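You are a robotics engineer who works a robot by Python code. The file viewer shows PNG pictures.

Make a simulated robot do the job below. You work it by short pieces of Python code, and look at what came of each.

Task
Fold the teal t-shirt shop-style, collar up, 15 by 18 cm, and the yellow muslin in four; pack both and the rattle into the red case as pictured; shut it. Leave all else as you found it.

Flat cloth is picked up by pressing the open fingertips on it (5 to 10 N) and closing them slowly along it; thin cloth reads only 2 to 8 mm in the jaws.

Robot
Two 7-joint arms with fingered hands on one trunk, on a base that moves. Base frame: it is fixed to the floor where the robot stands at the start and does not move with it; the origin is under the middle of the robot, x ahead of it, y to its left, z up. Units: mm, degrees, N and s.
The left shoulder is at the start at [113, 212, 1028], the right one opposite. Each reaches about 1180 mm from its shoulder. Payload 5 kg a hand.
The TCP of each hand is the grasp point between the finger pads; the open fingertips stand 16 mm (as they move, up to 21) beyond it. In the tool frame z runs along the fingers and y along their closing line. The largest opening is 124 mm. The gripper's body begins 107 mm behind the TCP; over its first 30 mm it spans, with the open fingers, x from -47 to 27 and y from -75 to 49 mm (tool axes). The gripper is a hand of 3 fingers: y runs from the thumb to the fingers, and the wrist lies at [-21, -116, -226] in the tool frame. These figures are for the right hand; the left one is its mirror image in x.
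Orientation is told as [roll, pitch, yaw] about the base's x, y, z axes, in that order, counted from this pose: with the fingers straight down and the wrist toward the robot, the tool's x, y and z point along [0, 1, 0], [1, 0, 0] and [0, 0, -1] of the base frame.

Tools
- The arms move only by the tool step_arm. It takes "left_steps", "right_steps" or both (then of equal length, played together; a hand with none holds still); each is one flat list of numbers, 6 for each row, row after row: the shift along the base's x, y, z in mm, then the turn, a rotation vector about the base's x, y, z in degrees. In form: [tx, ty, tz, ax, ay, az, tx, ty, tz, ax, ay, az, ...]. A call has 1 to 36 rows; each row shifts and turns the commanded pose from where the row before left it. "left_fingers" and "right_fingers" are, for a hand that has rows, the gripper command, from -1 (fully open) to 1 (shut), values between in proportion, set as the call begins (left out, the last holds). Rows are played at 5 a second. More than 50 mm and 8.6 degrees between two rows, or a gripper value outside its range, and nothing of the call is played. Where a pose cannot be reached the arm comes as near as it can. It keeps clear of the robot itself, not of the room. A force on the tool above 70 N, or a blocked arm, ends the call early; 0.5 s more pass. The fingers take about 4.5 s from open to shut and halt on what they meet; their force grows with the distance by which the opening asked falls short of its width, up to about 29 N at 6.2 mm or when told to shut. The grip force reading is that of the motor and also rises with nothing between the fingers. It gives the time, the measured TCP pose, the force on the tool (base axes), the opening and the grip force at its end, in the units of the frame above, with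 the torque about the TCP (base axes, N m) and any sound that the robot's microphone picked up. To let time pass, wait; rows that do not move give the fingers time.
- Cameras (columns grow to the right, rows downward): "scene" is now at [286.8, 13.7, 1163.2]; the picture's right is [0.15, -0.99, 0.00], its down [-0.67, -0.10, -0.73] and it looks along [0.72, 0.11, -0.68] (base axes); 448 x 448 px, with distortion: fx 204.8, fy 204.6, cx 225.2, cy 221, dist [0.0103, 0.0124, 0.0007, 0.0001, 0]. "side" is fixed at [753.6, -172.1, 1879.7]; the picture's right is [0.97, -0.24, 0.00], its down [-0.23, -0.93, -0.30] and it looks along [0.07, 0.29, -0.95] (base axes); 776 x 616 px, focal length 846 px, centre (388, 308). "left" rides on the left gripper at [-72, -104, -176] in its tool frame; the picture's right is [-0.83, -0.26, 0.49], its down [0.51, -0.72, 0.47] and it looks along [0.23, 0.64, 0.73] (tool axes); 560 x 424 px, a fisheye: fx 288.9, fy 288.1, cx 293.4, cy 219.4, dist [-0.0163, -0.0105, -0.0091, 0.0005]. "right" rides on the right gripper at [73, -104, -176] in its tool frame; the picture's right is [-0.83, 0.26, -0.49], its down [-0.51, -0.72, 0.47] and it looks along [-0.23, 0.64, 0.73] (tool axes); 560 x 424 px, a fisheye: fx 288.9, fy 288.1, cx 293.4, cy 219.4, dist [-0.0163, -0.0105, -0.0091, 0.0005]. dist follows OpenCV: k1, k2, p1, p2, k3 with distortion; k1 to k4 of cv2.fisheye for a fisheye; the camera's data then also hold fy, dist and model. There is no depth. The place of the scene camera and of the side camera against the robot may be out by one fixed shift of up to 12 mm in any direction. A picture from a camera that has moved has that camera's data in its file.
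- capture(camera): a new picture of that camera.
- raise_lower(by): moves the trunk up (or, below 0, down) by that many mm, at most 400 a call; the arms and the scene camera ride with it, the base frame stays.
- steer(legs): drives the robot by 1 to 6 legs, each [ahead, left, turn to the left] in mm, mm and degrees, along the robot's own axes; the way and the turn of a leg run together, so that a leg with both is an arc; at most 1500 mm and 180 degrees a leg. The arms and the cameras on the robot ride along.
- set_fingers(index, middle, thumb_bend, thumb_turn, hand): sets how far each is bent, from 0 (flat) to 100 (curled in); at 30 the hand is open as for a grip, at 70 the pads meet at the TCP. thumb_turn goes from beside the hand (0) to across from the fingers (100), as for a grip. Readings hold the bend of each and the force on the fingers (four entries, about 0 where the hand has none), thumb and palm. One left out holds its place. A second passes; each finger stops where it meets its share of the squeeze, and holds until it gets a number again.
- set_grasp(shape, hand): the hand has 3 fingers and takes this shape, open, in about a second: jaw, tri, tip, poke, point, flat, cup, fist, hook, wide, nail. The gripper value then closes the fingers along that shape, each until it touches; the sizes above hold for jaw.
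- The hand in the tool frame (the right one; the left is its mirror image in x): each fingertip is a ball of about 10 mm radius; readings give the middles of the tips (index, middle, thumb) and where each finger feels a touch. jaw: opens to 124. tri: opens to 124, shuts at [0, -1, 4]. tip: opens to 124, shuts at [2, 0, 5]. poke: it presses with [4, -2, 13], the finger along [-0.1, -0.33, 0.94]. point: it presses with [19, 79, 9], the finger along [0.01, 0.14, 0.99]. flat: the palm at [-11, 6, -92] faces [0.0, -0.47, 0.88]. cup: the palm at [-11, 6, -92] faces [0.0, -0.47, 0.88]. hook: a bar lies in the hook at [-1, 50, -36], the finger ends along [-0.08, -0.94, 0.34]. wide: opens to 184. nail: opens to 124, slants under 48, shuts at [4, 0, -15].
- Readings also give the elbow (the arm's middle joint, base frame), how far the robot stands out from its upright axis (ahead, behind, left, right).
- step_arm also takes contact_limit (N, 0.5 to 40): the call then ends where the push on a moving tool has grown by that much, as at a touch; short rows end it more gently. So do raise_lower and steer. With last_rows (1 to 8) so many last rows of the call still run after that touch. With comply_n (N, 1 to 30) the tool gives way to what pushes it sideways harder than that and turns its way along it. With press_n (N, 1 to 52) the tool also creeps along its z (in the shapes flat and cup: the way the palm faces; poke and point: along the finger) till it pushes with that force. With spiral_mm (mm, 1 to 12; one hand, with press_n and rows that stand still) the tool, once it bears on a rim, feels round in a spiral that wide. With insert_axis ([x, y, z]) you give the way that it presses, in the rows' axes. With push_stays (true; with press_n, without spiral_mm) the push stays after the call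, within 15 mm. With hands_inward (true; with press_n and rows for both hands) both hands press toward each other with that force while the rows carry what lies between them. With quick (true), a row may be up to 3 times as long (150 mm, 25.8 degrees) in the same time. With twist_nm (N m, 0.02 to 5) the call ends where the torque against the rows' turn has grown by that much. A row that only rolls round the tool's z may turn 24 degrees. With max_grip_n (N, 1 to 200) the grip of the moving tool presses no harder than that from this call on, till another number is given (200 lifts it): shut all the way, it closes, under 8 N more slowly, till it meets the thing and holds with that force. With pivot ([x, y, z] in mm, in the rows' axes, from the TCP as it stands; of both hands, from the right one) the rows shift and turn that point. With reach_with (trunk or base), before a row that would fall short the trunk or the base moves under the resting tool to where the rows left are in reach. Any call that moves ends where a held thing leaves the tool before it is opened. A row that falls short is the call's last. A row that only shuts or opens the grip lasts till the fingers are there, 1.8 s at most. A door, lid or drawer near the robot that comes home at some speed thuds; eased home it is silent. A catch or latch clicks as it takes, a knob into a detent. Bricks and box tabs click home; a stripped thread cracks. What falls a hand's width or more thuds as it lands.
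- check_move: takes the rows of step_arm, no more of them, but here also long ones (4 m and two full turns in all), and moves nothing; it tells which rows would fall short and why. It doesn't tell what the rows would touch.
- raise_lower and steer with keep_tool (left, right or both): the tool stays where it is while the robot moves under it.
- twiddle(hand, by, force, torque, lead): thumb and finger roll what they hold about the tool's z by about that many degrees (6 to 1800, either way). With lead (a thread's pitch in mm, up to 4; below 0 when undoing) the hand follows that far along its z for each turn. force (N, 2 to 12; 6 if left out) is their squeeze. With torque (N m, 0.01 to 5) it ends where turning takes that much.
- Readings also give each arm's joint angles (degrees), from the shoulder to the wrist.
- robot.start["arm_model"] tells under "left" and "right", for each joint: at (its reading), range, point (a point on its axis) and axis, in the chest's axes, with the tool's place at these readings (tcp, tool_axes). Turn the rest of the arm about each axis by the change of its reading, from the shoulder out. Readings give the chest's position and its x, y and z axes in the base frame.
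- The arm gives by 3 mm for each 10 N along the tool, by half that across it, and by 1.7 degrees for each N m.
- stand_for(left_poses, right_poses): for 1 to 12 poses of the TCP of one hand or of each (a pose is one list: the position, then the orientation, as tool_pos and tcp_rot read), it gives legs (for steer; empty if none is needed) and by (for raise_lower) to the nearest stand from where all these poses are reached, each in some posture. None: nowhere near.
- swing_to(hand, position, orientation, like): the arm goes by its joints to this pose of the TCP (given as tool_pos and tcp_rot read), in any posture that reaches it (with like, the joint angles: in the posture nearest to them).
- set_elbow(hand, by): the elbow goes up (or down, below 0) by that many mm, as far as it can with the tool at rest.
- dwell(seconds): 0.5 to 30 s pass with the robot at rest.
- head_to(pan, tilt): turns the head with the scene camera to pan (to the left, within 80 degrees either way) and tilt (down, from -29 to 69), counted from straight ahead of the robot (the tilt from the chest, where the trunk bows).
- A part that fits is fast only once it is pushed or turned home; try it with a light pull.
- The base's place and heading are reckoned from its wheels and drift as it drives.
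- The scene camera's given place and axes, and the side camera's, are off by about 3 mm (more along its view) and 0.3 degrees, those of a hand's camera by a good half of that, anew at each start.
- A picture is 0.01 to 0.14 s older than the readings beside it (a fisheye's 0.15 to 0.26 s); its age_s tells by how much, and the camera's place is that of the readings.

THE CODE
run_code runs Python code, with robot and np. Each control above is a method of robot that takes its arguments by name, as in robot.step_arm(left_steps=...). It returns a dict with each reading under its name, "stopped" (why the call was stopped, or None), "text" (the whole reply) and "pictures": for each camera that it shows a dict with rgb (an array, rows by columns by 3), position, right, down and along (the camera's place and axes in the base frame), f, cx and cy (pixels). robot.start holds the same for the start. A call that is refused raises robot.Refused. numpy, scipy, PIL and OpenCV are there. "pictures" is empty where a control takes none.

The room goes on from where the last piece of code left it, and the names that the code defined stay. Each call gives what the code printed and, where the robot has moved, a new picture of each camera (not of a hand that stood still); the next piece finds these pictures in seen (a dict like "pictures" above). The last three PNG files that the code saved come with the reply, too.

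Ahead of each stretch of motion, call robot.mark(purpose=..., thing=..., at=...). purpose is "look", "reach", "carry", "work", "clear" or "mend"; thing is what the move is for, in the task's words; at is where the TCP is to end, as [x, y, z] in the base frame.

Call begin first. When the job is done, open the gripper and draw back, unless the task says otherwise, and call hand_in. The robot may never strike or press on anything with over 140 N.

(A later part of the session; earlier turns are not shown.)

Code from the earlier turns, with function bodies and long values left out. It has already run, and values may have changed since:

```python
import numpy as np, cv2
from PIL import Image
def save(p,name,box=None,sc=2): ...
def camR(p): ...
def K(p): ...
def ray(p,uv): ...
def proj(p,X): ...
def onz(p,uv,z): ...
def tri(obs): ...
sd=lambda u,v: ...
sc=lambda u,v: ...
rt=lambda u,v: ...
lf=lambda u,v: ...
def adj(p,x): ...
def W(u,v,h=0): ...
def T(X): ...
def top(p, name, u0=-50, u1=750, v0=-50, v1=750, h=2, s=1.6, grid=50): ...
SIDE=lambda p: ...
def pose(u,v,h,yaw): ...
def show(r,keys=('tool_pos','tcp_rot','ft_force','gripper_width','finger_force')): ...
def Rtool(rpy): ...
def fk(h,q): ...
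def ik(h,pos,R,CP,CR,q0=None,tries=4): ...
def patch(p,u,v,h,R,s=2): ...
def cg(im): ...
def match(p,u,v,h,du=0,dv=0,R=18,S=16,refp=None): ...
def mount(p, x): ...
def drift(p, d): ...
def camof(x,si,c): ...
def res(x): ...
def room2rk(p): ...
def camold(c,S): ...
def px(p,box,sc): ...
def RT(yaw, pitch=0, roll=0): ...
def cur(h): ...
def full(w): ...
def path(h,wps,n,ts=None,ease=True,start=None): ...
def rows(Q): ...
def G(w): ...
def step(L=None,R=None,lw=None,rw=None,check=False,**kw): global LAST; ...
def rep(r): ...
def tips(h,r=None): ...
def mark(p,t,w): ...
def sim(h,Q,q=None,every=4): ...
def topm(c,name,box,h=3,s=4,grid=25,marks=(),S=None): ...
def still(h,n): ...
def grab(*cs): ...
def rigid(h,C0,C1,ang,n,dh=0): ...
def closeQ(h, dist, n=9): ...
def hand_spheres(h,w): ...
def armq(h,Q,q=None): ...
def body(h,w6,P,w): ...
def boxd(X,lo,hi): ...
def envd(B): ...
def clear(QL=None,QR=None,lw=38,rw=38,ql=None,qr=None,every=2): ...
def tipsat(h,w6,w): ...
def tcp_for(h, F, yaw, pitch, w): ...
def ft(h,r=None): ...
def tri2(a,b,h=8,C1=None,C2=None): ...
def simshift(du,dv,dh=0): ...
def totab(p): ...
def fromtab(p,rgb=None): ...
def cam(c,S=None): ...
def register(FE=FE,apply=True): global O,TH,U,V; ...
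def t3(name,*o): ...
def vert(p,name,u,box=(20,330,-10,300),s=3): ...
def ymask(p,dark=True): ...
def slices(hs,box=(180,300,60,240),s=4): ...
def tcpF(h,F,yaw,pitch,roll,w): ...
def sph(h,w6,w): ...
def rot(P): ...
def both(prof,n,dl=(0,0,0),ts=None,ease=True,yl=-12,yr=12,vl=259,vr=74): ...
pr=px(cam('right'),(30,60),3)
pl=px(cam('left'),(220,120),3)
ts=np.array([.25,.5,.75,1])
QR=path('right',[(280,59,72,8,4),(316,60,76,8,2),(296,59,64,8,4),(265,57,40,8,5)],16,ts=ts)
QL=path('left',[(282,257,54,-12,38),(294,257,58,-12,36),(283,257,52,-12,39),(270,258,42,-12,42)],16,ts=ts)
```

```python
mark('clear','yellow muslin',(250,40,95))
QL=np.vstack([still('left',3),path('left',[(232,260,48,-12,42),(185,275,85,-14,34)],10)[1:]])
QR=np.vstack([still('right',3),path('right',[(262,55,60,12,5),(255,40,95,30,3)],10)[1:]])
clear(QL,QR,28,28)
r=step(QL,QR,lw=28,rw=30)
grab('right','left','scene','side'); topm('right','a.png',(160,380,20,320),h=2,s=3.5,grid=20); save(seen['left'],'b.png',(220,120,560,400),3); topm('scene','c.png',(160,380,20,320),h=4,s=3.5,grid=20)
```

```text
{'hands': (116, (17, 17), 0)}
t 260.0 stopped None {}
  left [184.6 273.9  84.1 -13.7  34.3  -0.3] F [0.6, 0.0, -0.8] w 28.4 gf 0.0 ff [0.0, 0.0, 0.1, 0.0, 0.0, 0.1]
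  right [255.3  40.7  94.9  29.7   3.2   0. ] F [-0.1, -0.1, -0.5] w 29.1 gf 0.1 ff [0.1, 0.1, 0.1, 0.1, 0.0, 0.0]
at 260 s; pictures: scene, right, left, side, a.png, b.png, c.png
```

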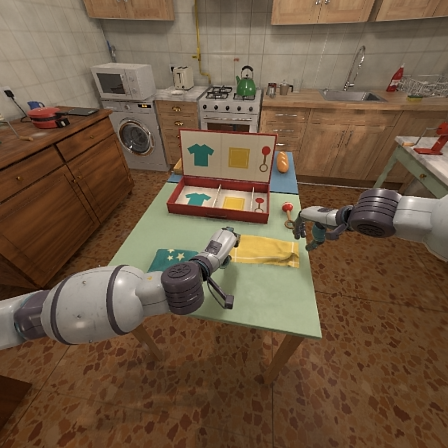

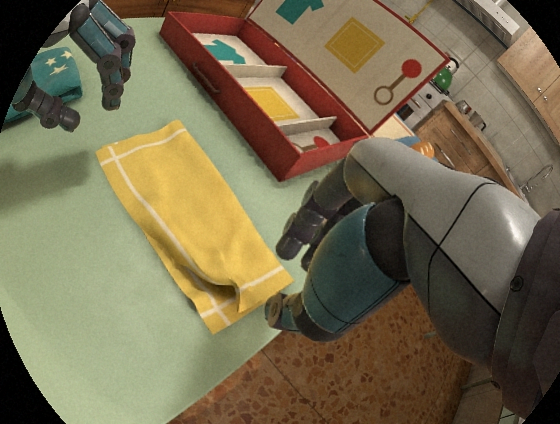

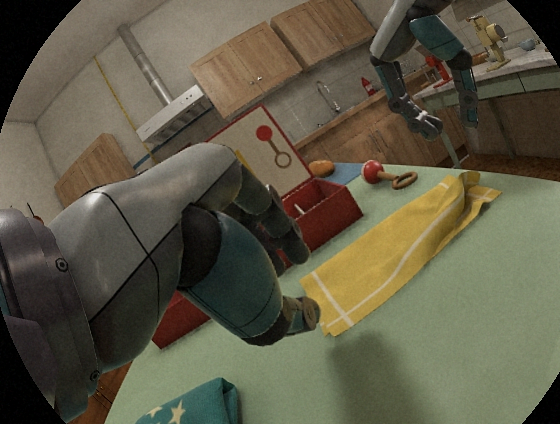

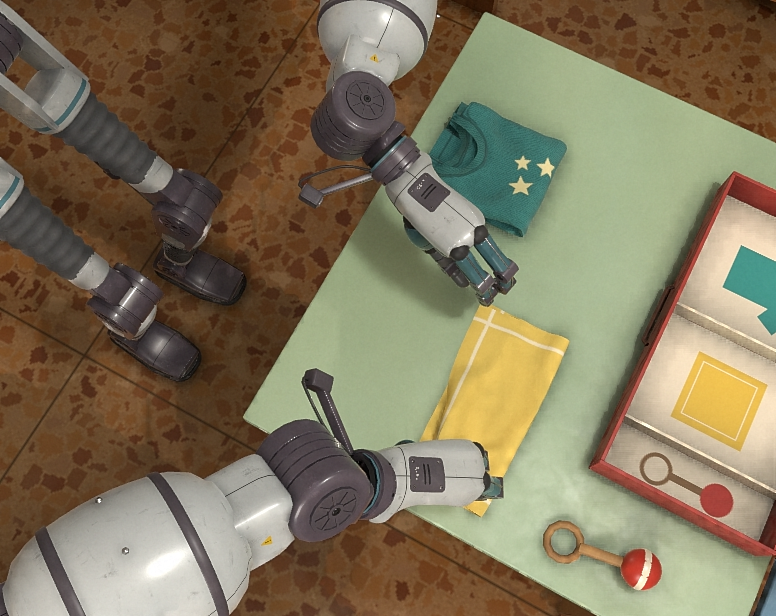

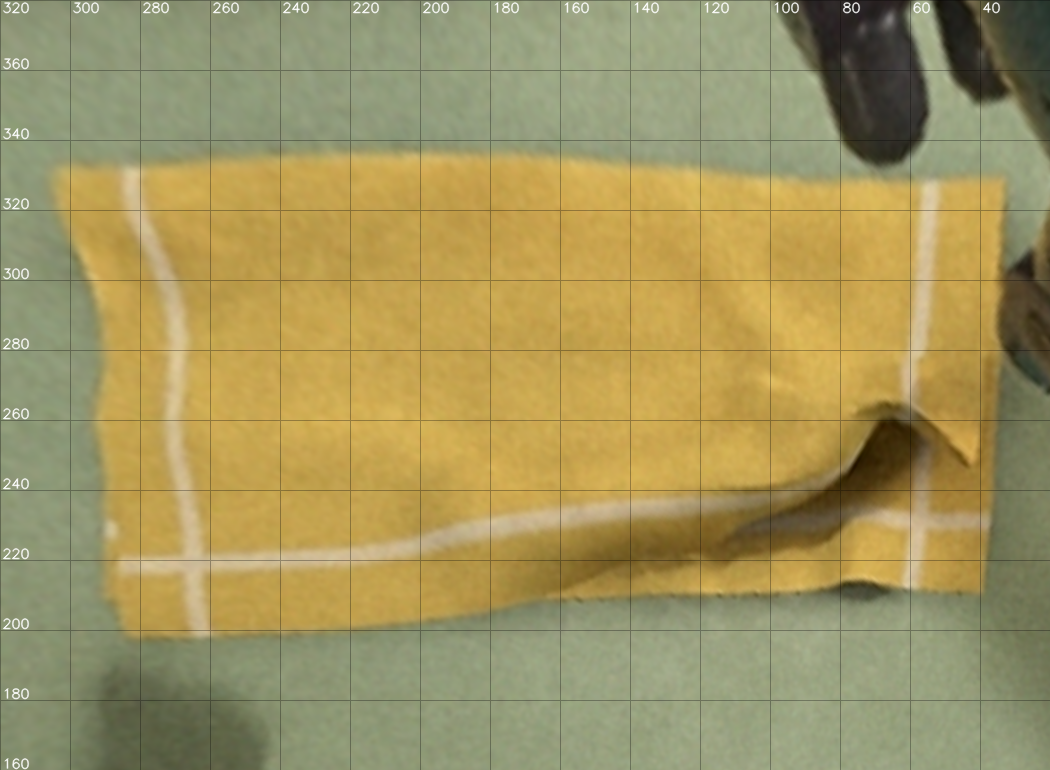

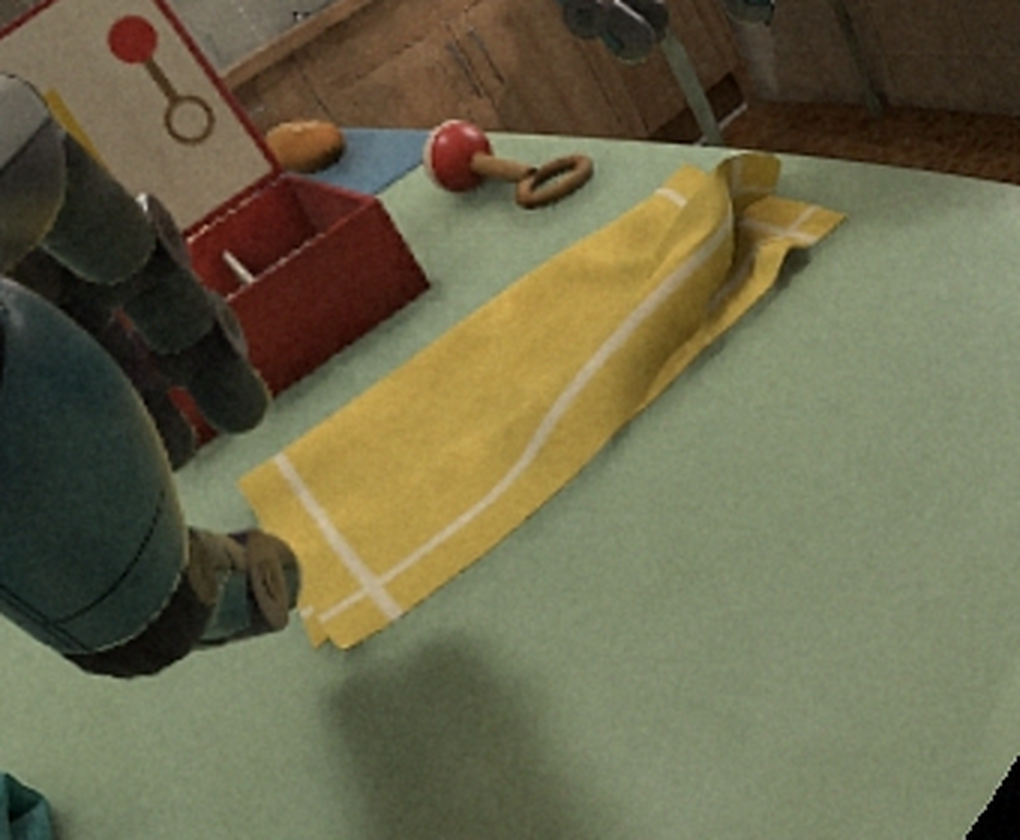

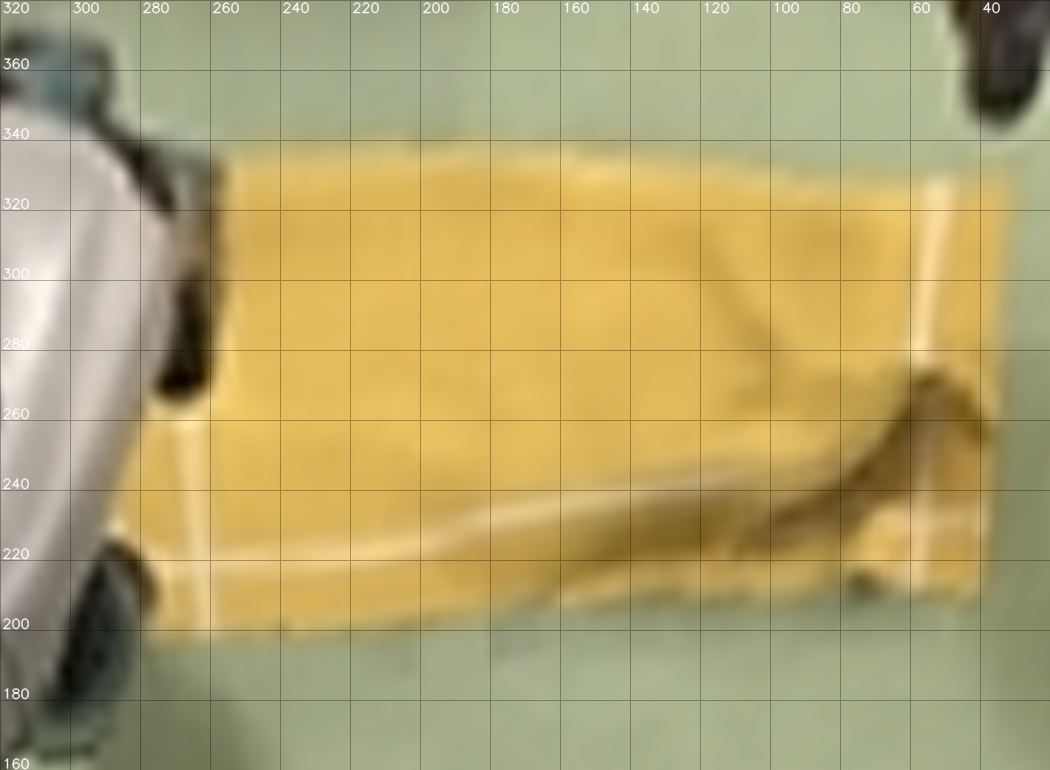

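```python
save(seen['right'],'a.png',(170,240,300,345),8); save(seen['left'],'b.png',(425,155,515,235),11); save(seen['scene'],'c.png',(268,232,312,274),20)
```

```text
at 260 s; pictures: a.png, b.png, c.png
```

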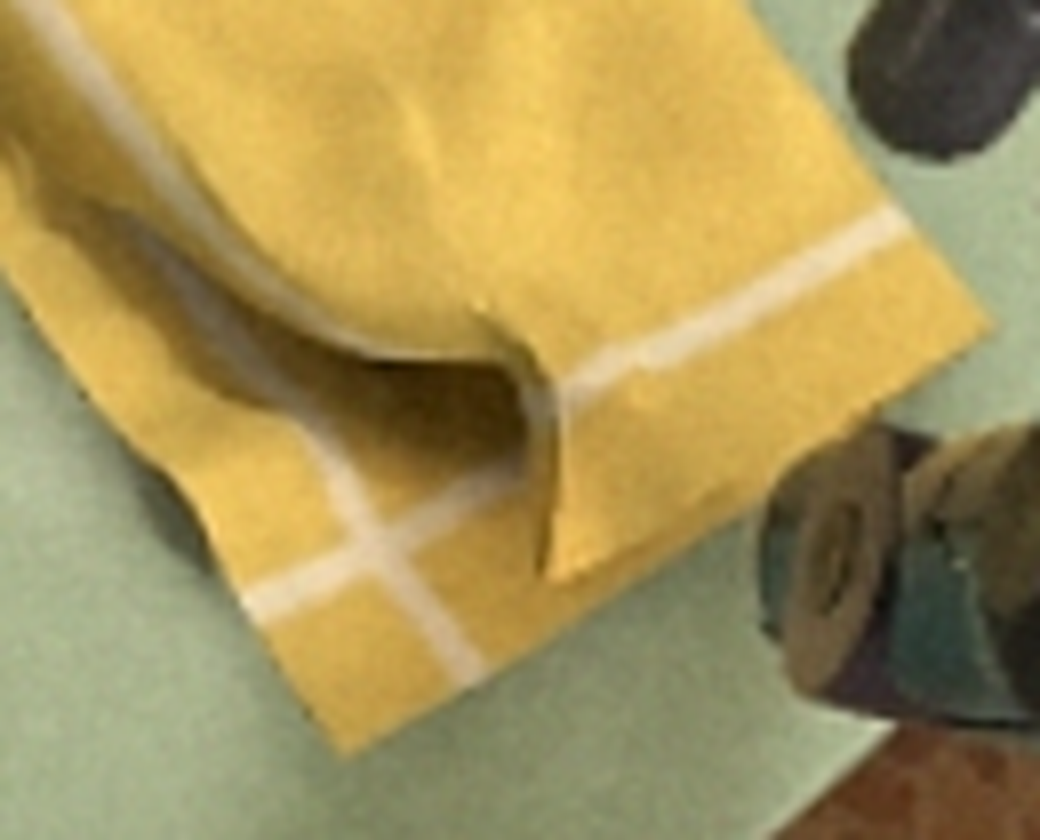

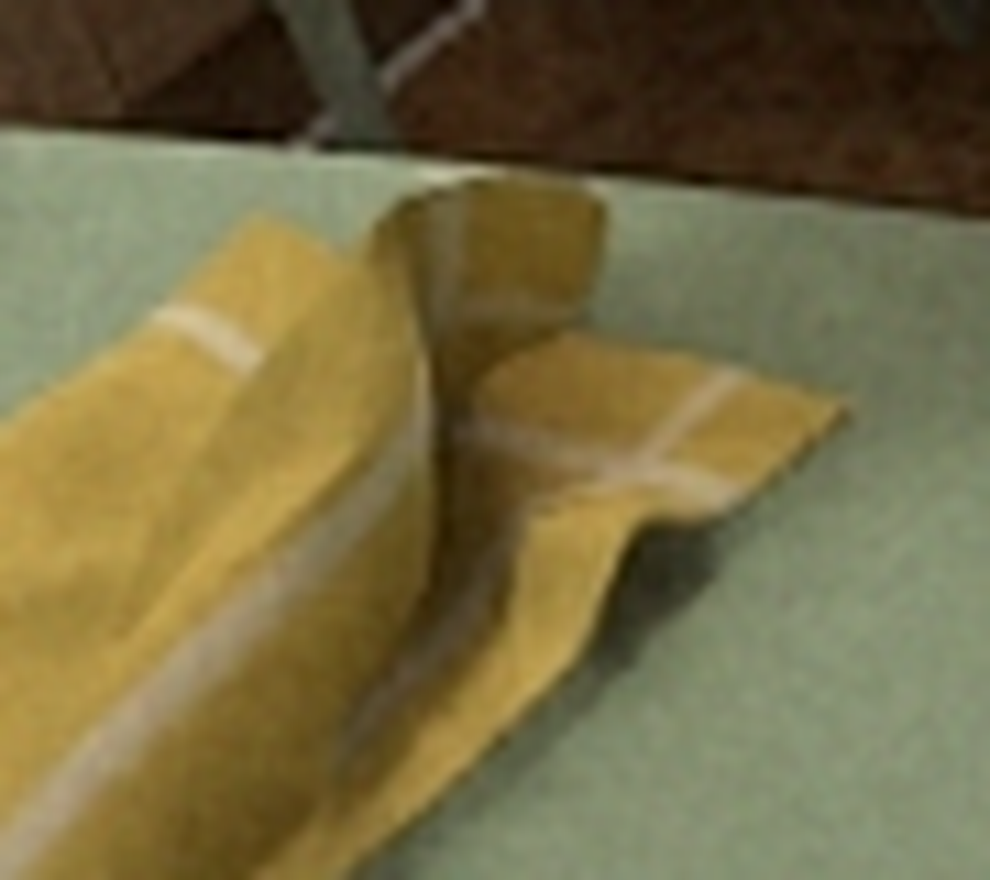

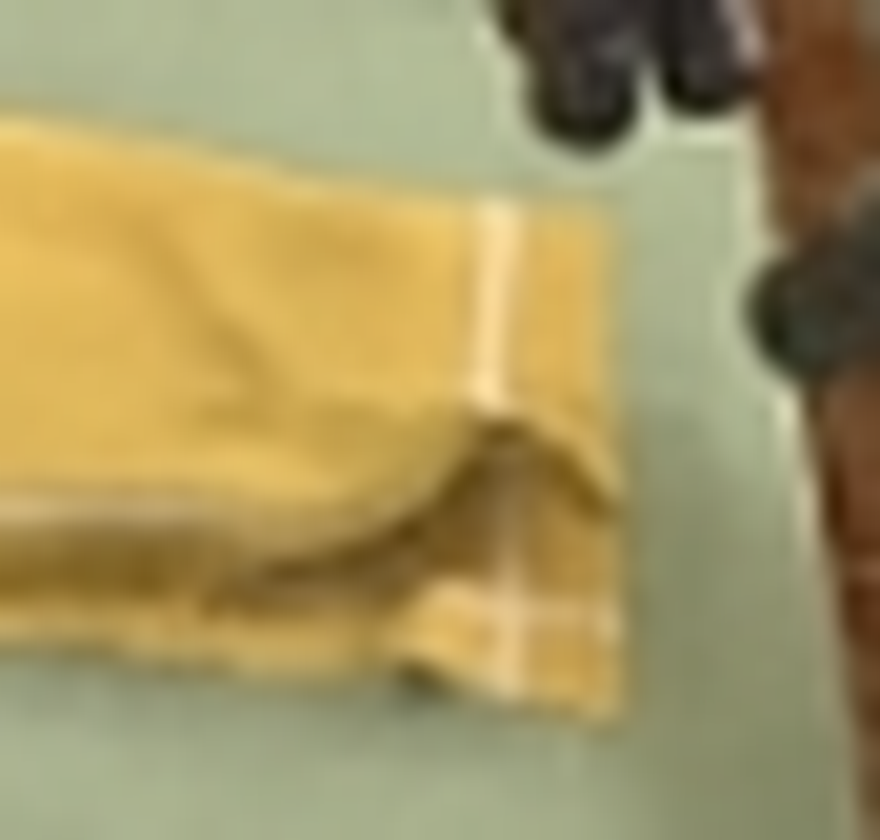

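```python
pr=px(cam('right'),(170,240),8); pl=px(cam('left'),(425,155),11); ps=px(cam('scene'),(268,232),20)
t3('nose',pr(548,580),pl(605,205),ps(620,520)); t3('stripe top',pr(562,405),pl(445,195),ps(490,420)); t3('A',pr(345,758),pl(850,408),ps(615,720)); t3('fold corner',pr(993,325),pl(262,213),ps(612,205))
t3('stripe low',pr(522,440),pl(450,320)); t3('edge low',pr(535,570),pl(590,305)); t3('left roll',pr(365,358),pl(425,380))
def draw(c,pts,name,box,sc,rad=None):
    p=cam(c); im=np.array(Image.fromarray(p['rgb']).crop(box).resize((int((box[2]-box[0])*sc),int((box[3]-box[1])*sc)),Image.BICUBIC))
    for i,q in enumerate(pts):
        X=W(*q[:3]); uv=proj(p,X); r=3 if len(q)<4 else int(q[3]*p['f']/np.linalg.norm(X-p['position'])*sc)
        cv2.circle(im,(int((uv[0]-box[0]+.5)*sc),int((uv[1]-box[1]+.5)*sc)),r,(255,30,30),1,cv2.LINE_AA)
    Image.fromarray(im).save(name)
print(tipsat('right',full((0,0,0,90,25)),50).round(1)); print(sph('right',full((0,0,0,90,25)),50).round(0)[10:14])
```

```text
nose [237.  43.  26.] [array([ 0.5, -1.4]), array([1.8, 0. ]), array([-0.2, -0.2])]
stripe top [247.  61.  35.] [array([-1.7, -3.4]), array([-0.6,  1.3]), array([1.4, 0.3])]
A [212.  40.   2.] [array([ 0.2, -1.4]), array([1.4, 0.2]), array([-0. , -0.2])]
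fold corner [323.  33.  12.] [array([ 0.8, -0.5]), array([ 0.3, -0.2]), array([-0.2,  0.2])]
stripe low [250.  60.  20.] [array([ 0.8, -3.1]), array([2.5, 0.2])]
edge low [243.  46.  14.] [array([ 0.6, -2.4]), array([1.9, 0.1])]
left roll [236.  77.  25.] [array([ 0.6, -2.2]), array([1.8, 0.2])]
[[ -9.   33.4  11.2]
 [ 16.   33.4  11.2]
 [ -0.  -30.5 -17.5]]
[[ -0. -30. -18.  10.]
 [ -0. -52.  -2.  13.]
 [ -0. -73.  27.  18.]
 [  0. -87.  64.  24.]]
at 260 s; pictures: none, as the robot has not moved
```

```python
def tcpT(h,F,yaw,pitch,roll,w):
    t=tipsat(h,np.array([0,0,0,yaw,pitch,roll],float),w)[2]; return tuple(np.array(F)-t)+(yaw,pitch,roll)
Pa=tcpT('right',(257,12,40),88,30,0,50); Pb=tcpT('right',(257,24,20),90,30,0,50); Pc=tcpT('right',(256,50,19.5),90,30,0,50)
QR=path('right',[(258,38,85,62,18),Pa,Pb],14)
step(None,QR,check=True); clear(None,QR,28,50)
mark('mend','yellow muslin corner',Pb[:3])
r=step(None,QR,rw=50); print(tips('right').round(1))
grab('right','left','scene','side'); save(seen['right'],'a.png',(150,200,350,400),5); save(seen['left'],'b.png',(425,135,535,235),9); save(seen['scene'],'c.png',(268,222,332,274),15)
```

```text
right_steps 14 13.5 7.3
every row is in reach
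{'hands': (154, (1, 2), 14)}
t 263.2 stopped None {}
  left [184.7 274.5  84.9 -13.7  34.3  -0.3] F [0.5, -0.3, -0.6] w 28.4 gf 0.0 ff [0.0, 0.0, 0.0, 0.1, 0.0, 0.0]
  right [257.5  52.5  40.3  90.4  29.8  -0.4] F [-0.1, -0.5, -0.3] w 46.9 gf 0.1 ff [0.0, 0.0, 0.0, 0.1, 0.0, 0.1]
[[247.8  84.3  52.3]
 [273.6  85.7  52.9]
 [258.   23.4  19. ]]
at 263 s; pictures: scene, right, side, a.png, b.png, c.png
```

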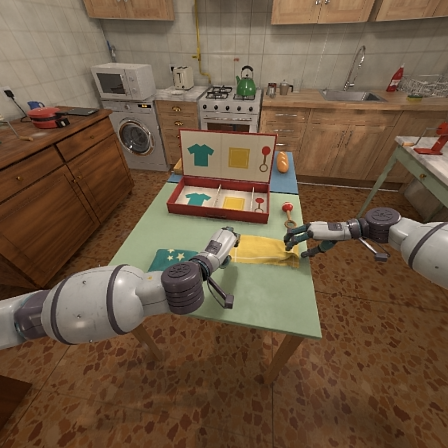

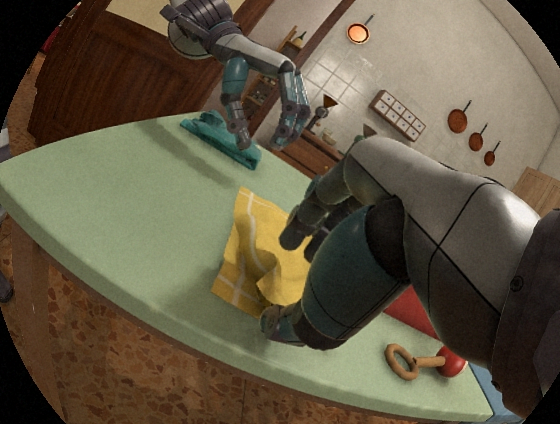

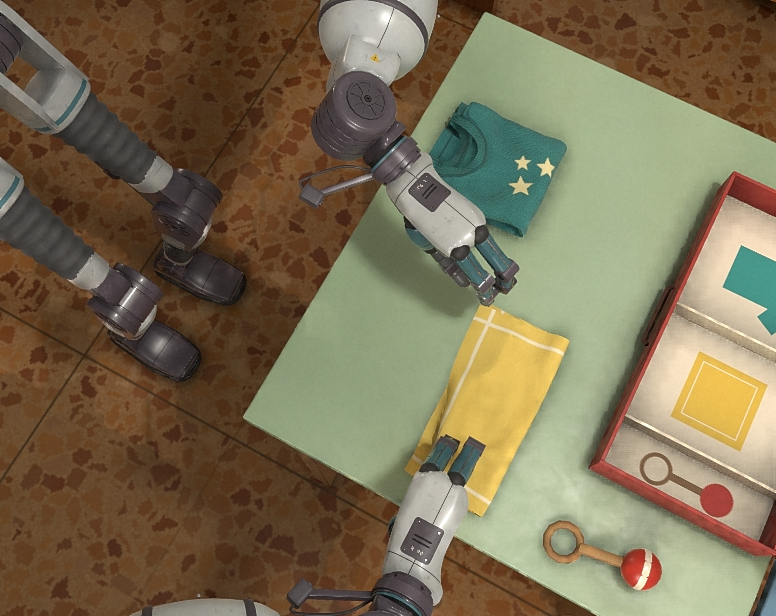

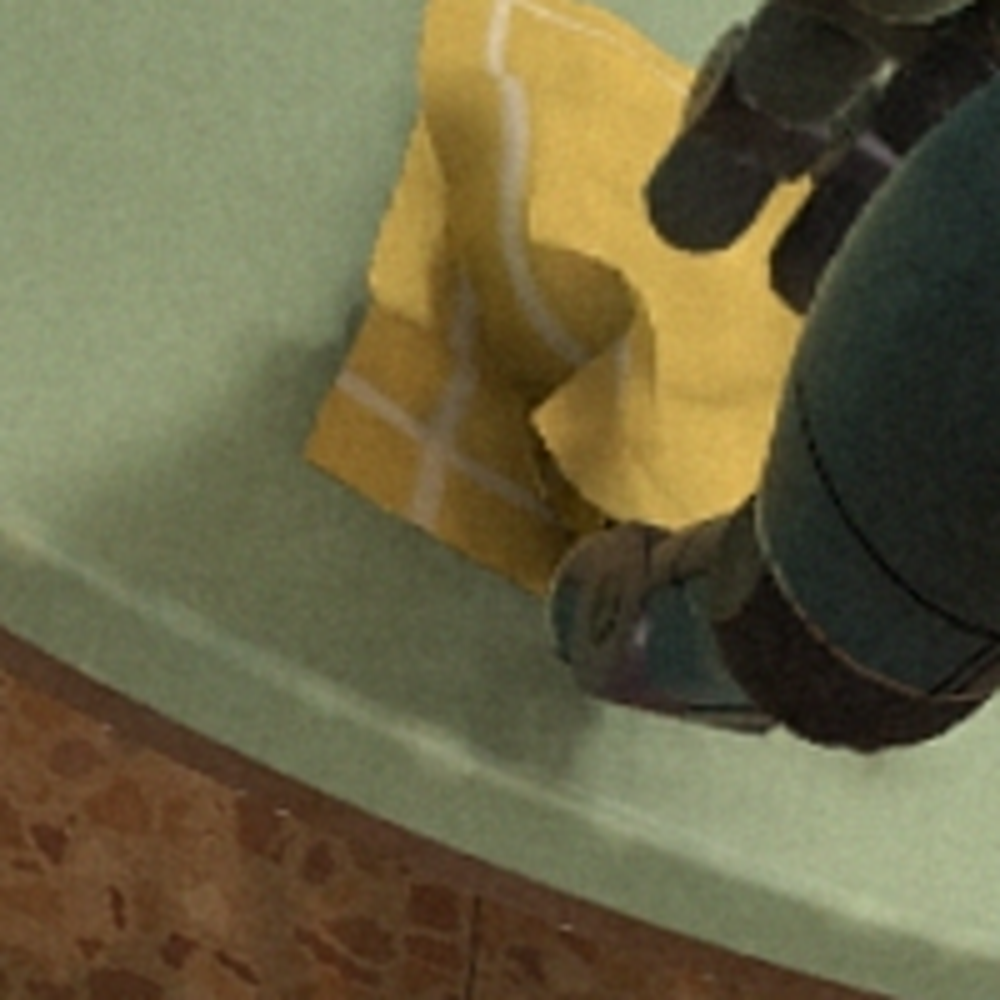

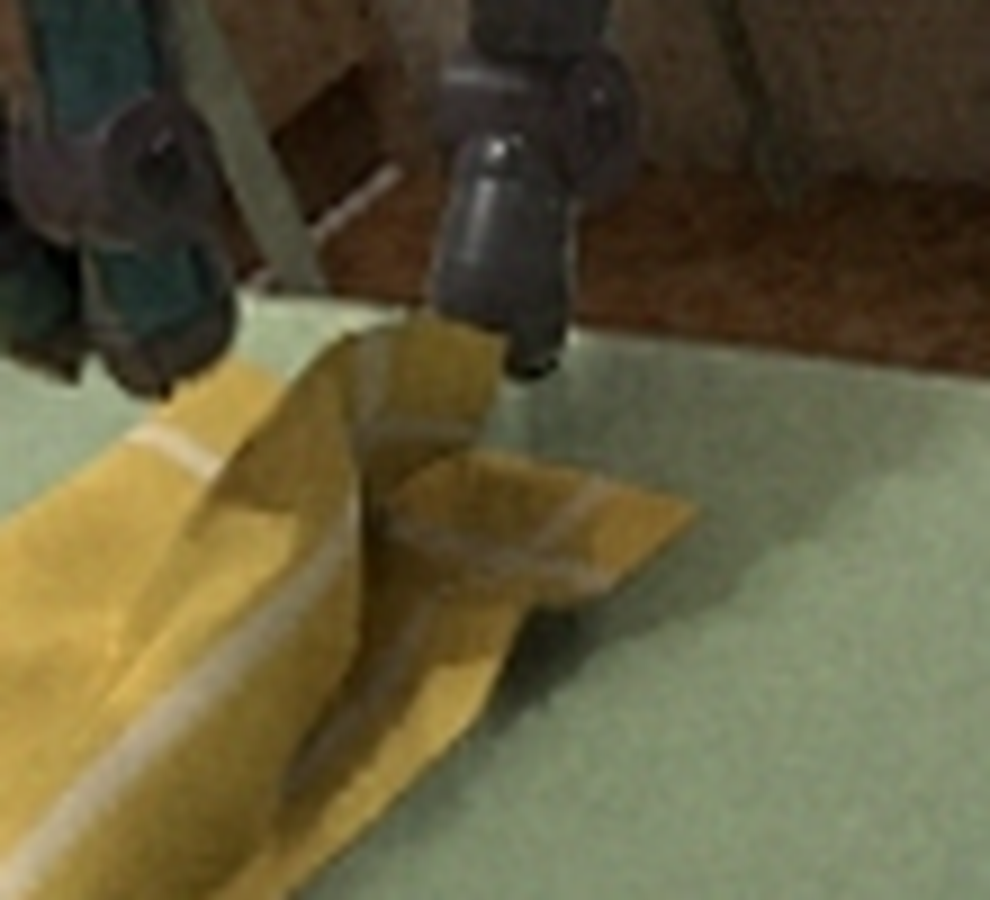

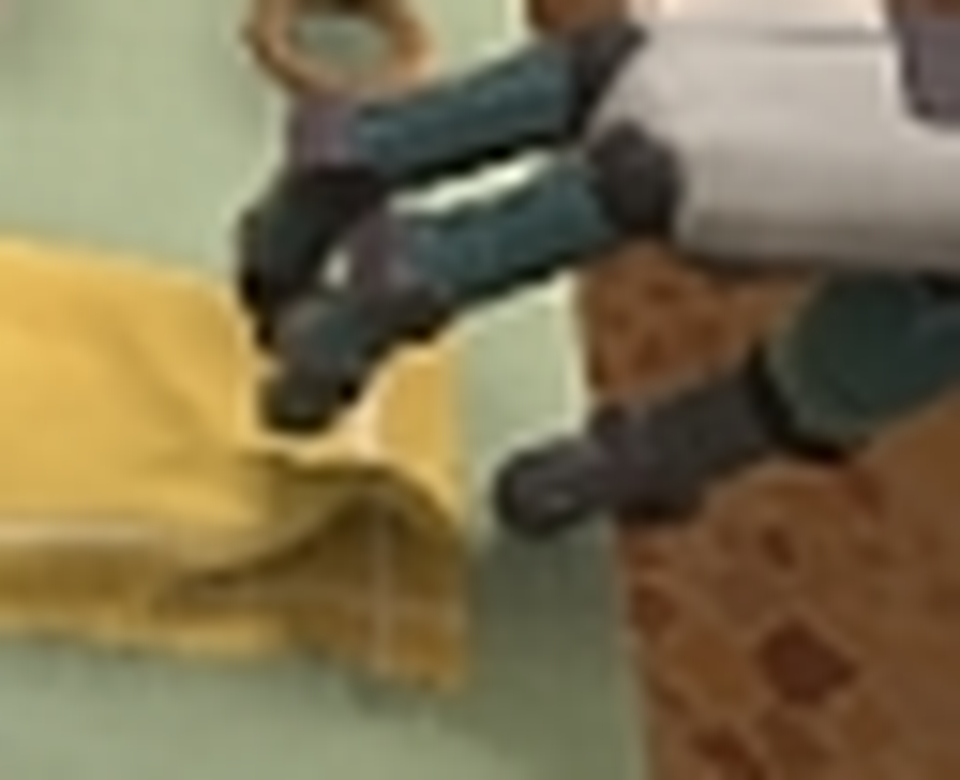

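```python
save(seen['right'],'a.png',(225,235,315,325),11)
pts=[(237,43,26),(247,61,35),(250,60,20),(243,46,14),(236,77,25),(270,57,10),(290,57,8),(270,38,10),(290,37,8),(255,40,3)]
draw('right',pts,'b.png',(225,235,315,325),11)
im=seen['right']['rgb'][235:325,225:315].astype(float); g=np.clip((im/im.sum(2,keepdims=True))[...,2]*255*6-130,0,255).astype(np.uint8); Image.fromarray(g).resize((990,990),Image.BICUBIC).save('c.png')
```

```text
at 263 s; pictures: a.png, b.png, c.png
```

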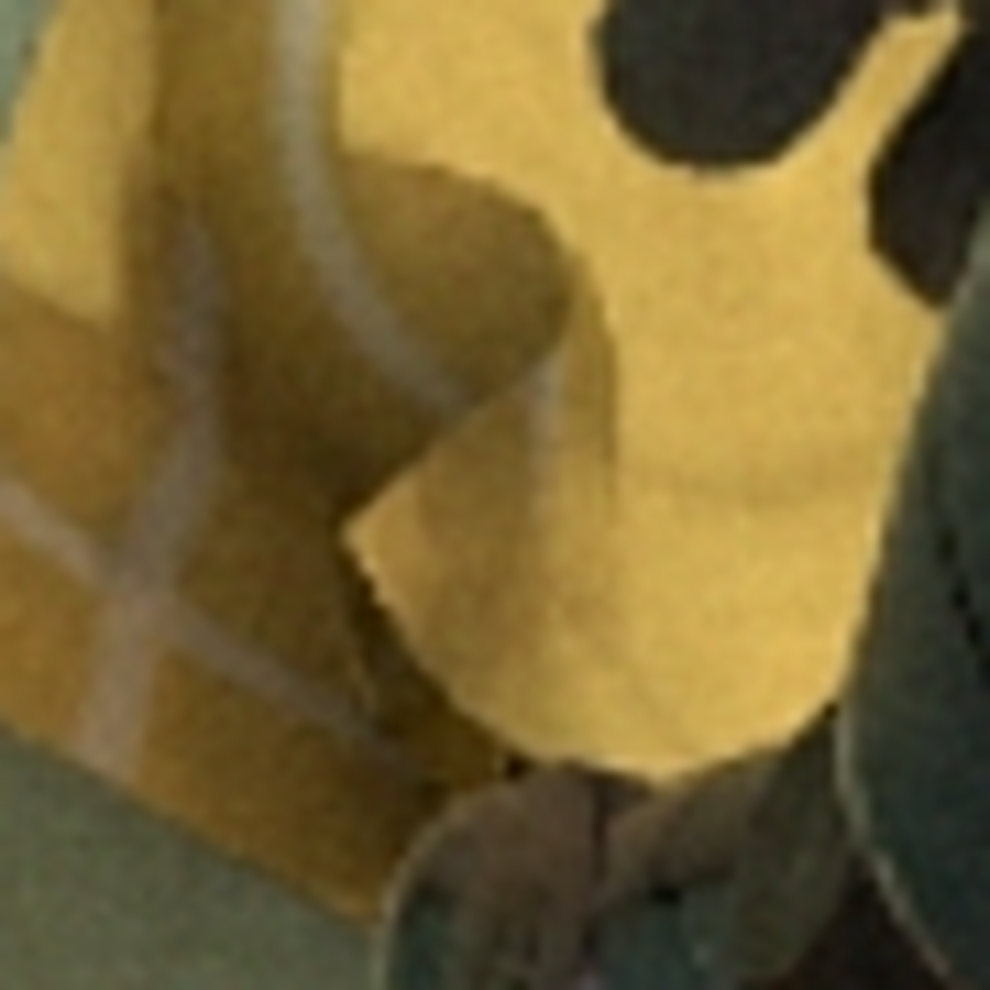

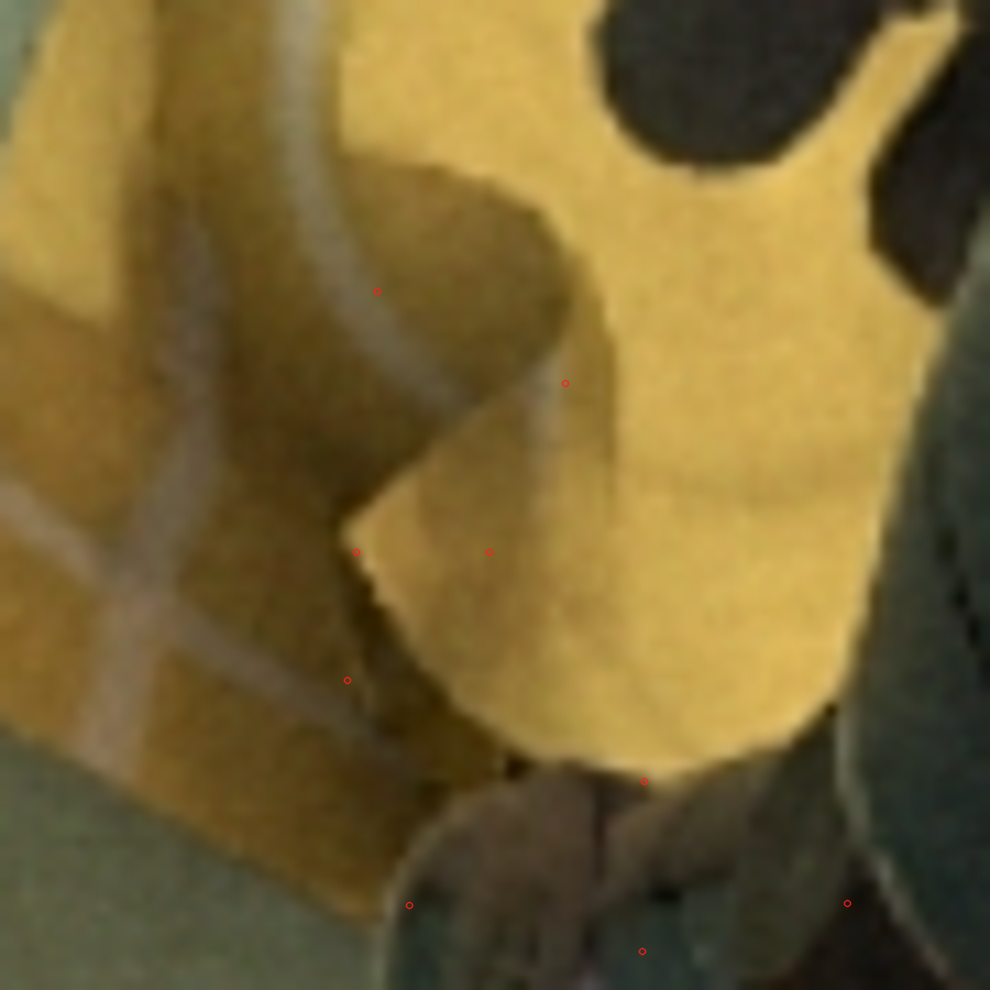

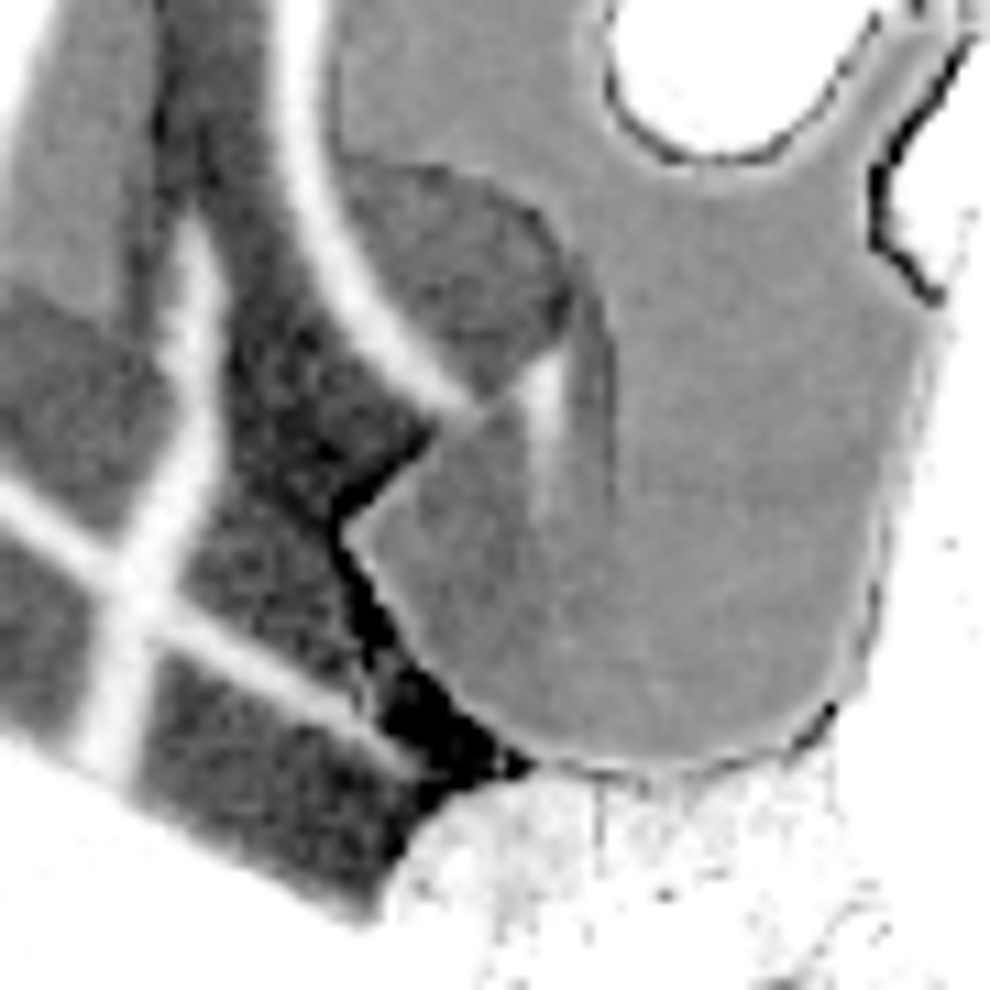

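```python
QR=path('right',[(256,50,72,70,22),(250,56,78,25,6),(247,56,56,6,2),(247,56,33,5,2)],20)
step(None,QR,check=True); _,qr=clear(None,QR,28,32)
Q2=path('right',[(245,56,46,5,-15),(242,56,42,5,-36),(246,56,31,5,-36),(246,56,25,5,-10)],20,start=QR[-1])
print(clear(None,Q2,28,0,qr=qr)); print(sph('right',Q2[14],0).round(0)[:12])
step(None,np.vstack([QR[::2],Q2[2::2]]),check=True)
```

```text
right_steps 20 12.6 6.3
every row is in reach
{'hands': (112, (4, 17), 20)}
{'hands': (106, (4, 17), 20)}
(array([ 61.1,  49.3, -67.5, 130.9, -15.4, -61.6,  73.9]), array([ 90.7,  49. , -82.1, 109.5,  47.1, -70.6,  61.3]))
[[251.  66.  18.  10.]
 [279.  68.  23.  12.]
 [308.  70.  37.  13.]
 [325.  72.  65.  12.]
 [339.  73.  91.  17.]
 [254.  41.  18.  10.]
 [281.  43.  23.  12.]
 [310.  46.  37.  13.]
 [327.  47.  65.  12.]
 [342.  48.  91.  17.]
 [236.  55.  30.  10.]
 [236.  55.  57.  13.]]
right_steps 20 23.4 12.5
every row is in reach
at 263 s; pictures: scene, side
```

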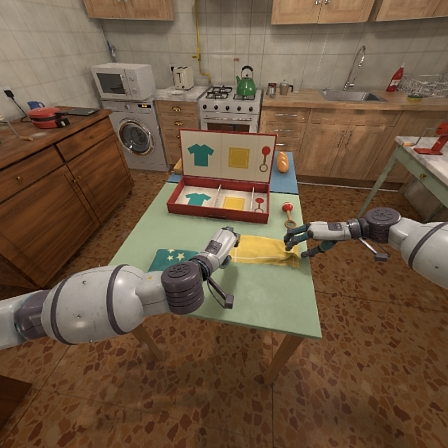

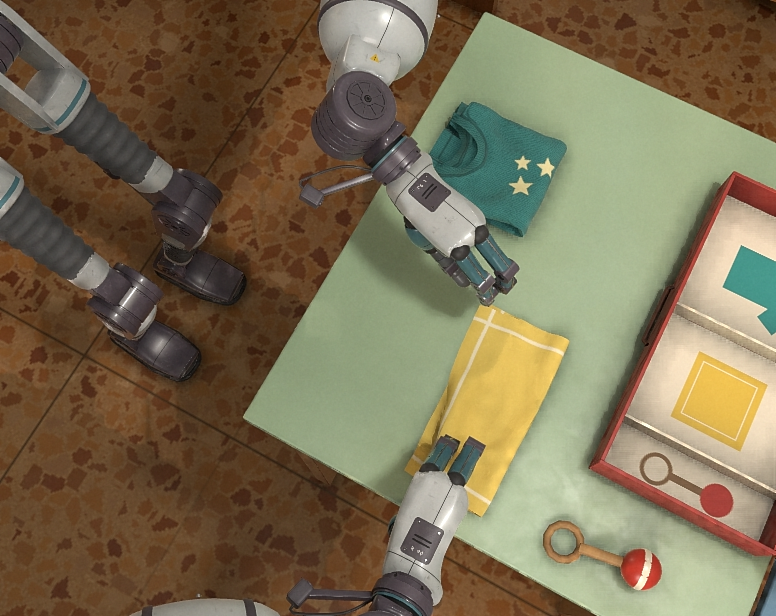

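```python
mark('mend','yellow muslin corner',(247,56,33))
r=step(None,QR,rw=32)
grab('right','left'); save(seen['right'],'a.png',(190,200,350,360),6); save(seen['left'],'b.png',(425,135,535,235),9)
r=step(None,still('right',7),rw=0,max_grip_n=8)
grab('left'); save(seen['left'],'c.png',(425,135,535,235),9)
```

```text
t 267.7 stopped None {}
  left [184.8 274.5  84.8 -13.7  34.3  -0.3] F [0.1, -0.2, -0.7] w 28.4 gf 0.1 ff [0.1, 0.0, 0.1, 0.0, 0.1, 0.1]
  right [246.5  55.9  32.3   4.8   2.1   0.4] F [0.0, -0.3, 0.1] w 32.6 gf 0.1 ff [0.0, 0.1, 0.0, 0.0, 0.0, 0.0]
t 271.1 stopped None {}
  left [184.6 274.6  84.8 -13.7  34.3  -0.3] F [0.2, -0.4, -0.9] w 28.4 gf 0.0 ff [0.1, 0.1, 0.0, 0.0, 0.0, 0.0]
  right [246.1  55.9  32.3   4.9   2.1   0.4] F [-0.2, -0.1, -0.1] w 0.0 gf 8.0 ff [0.0, 0.1, 0.0, 0.1, 0.0, 0.1]
at 271 s; pictures: scene, right, side, a.png, b.png, c.png
```

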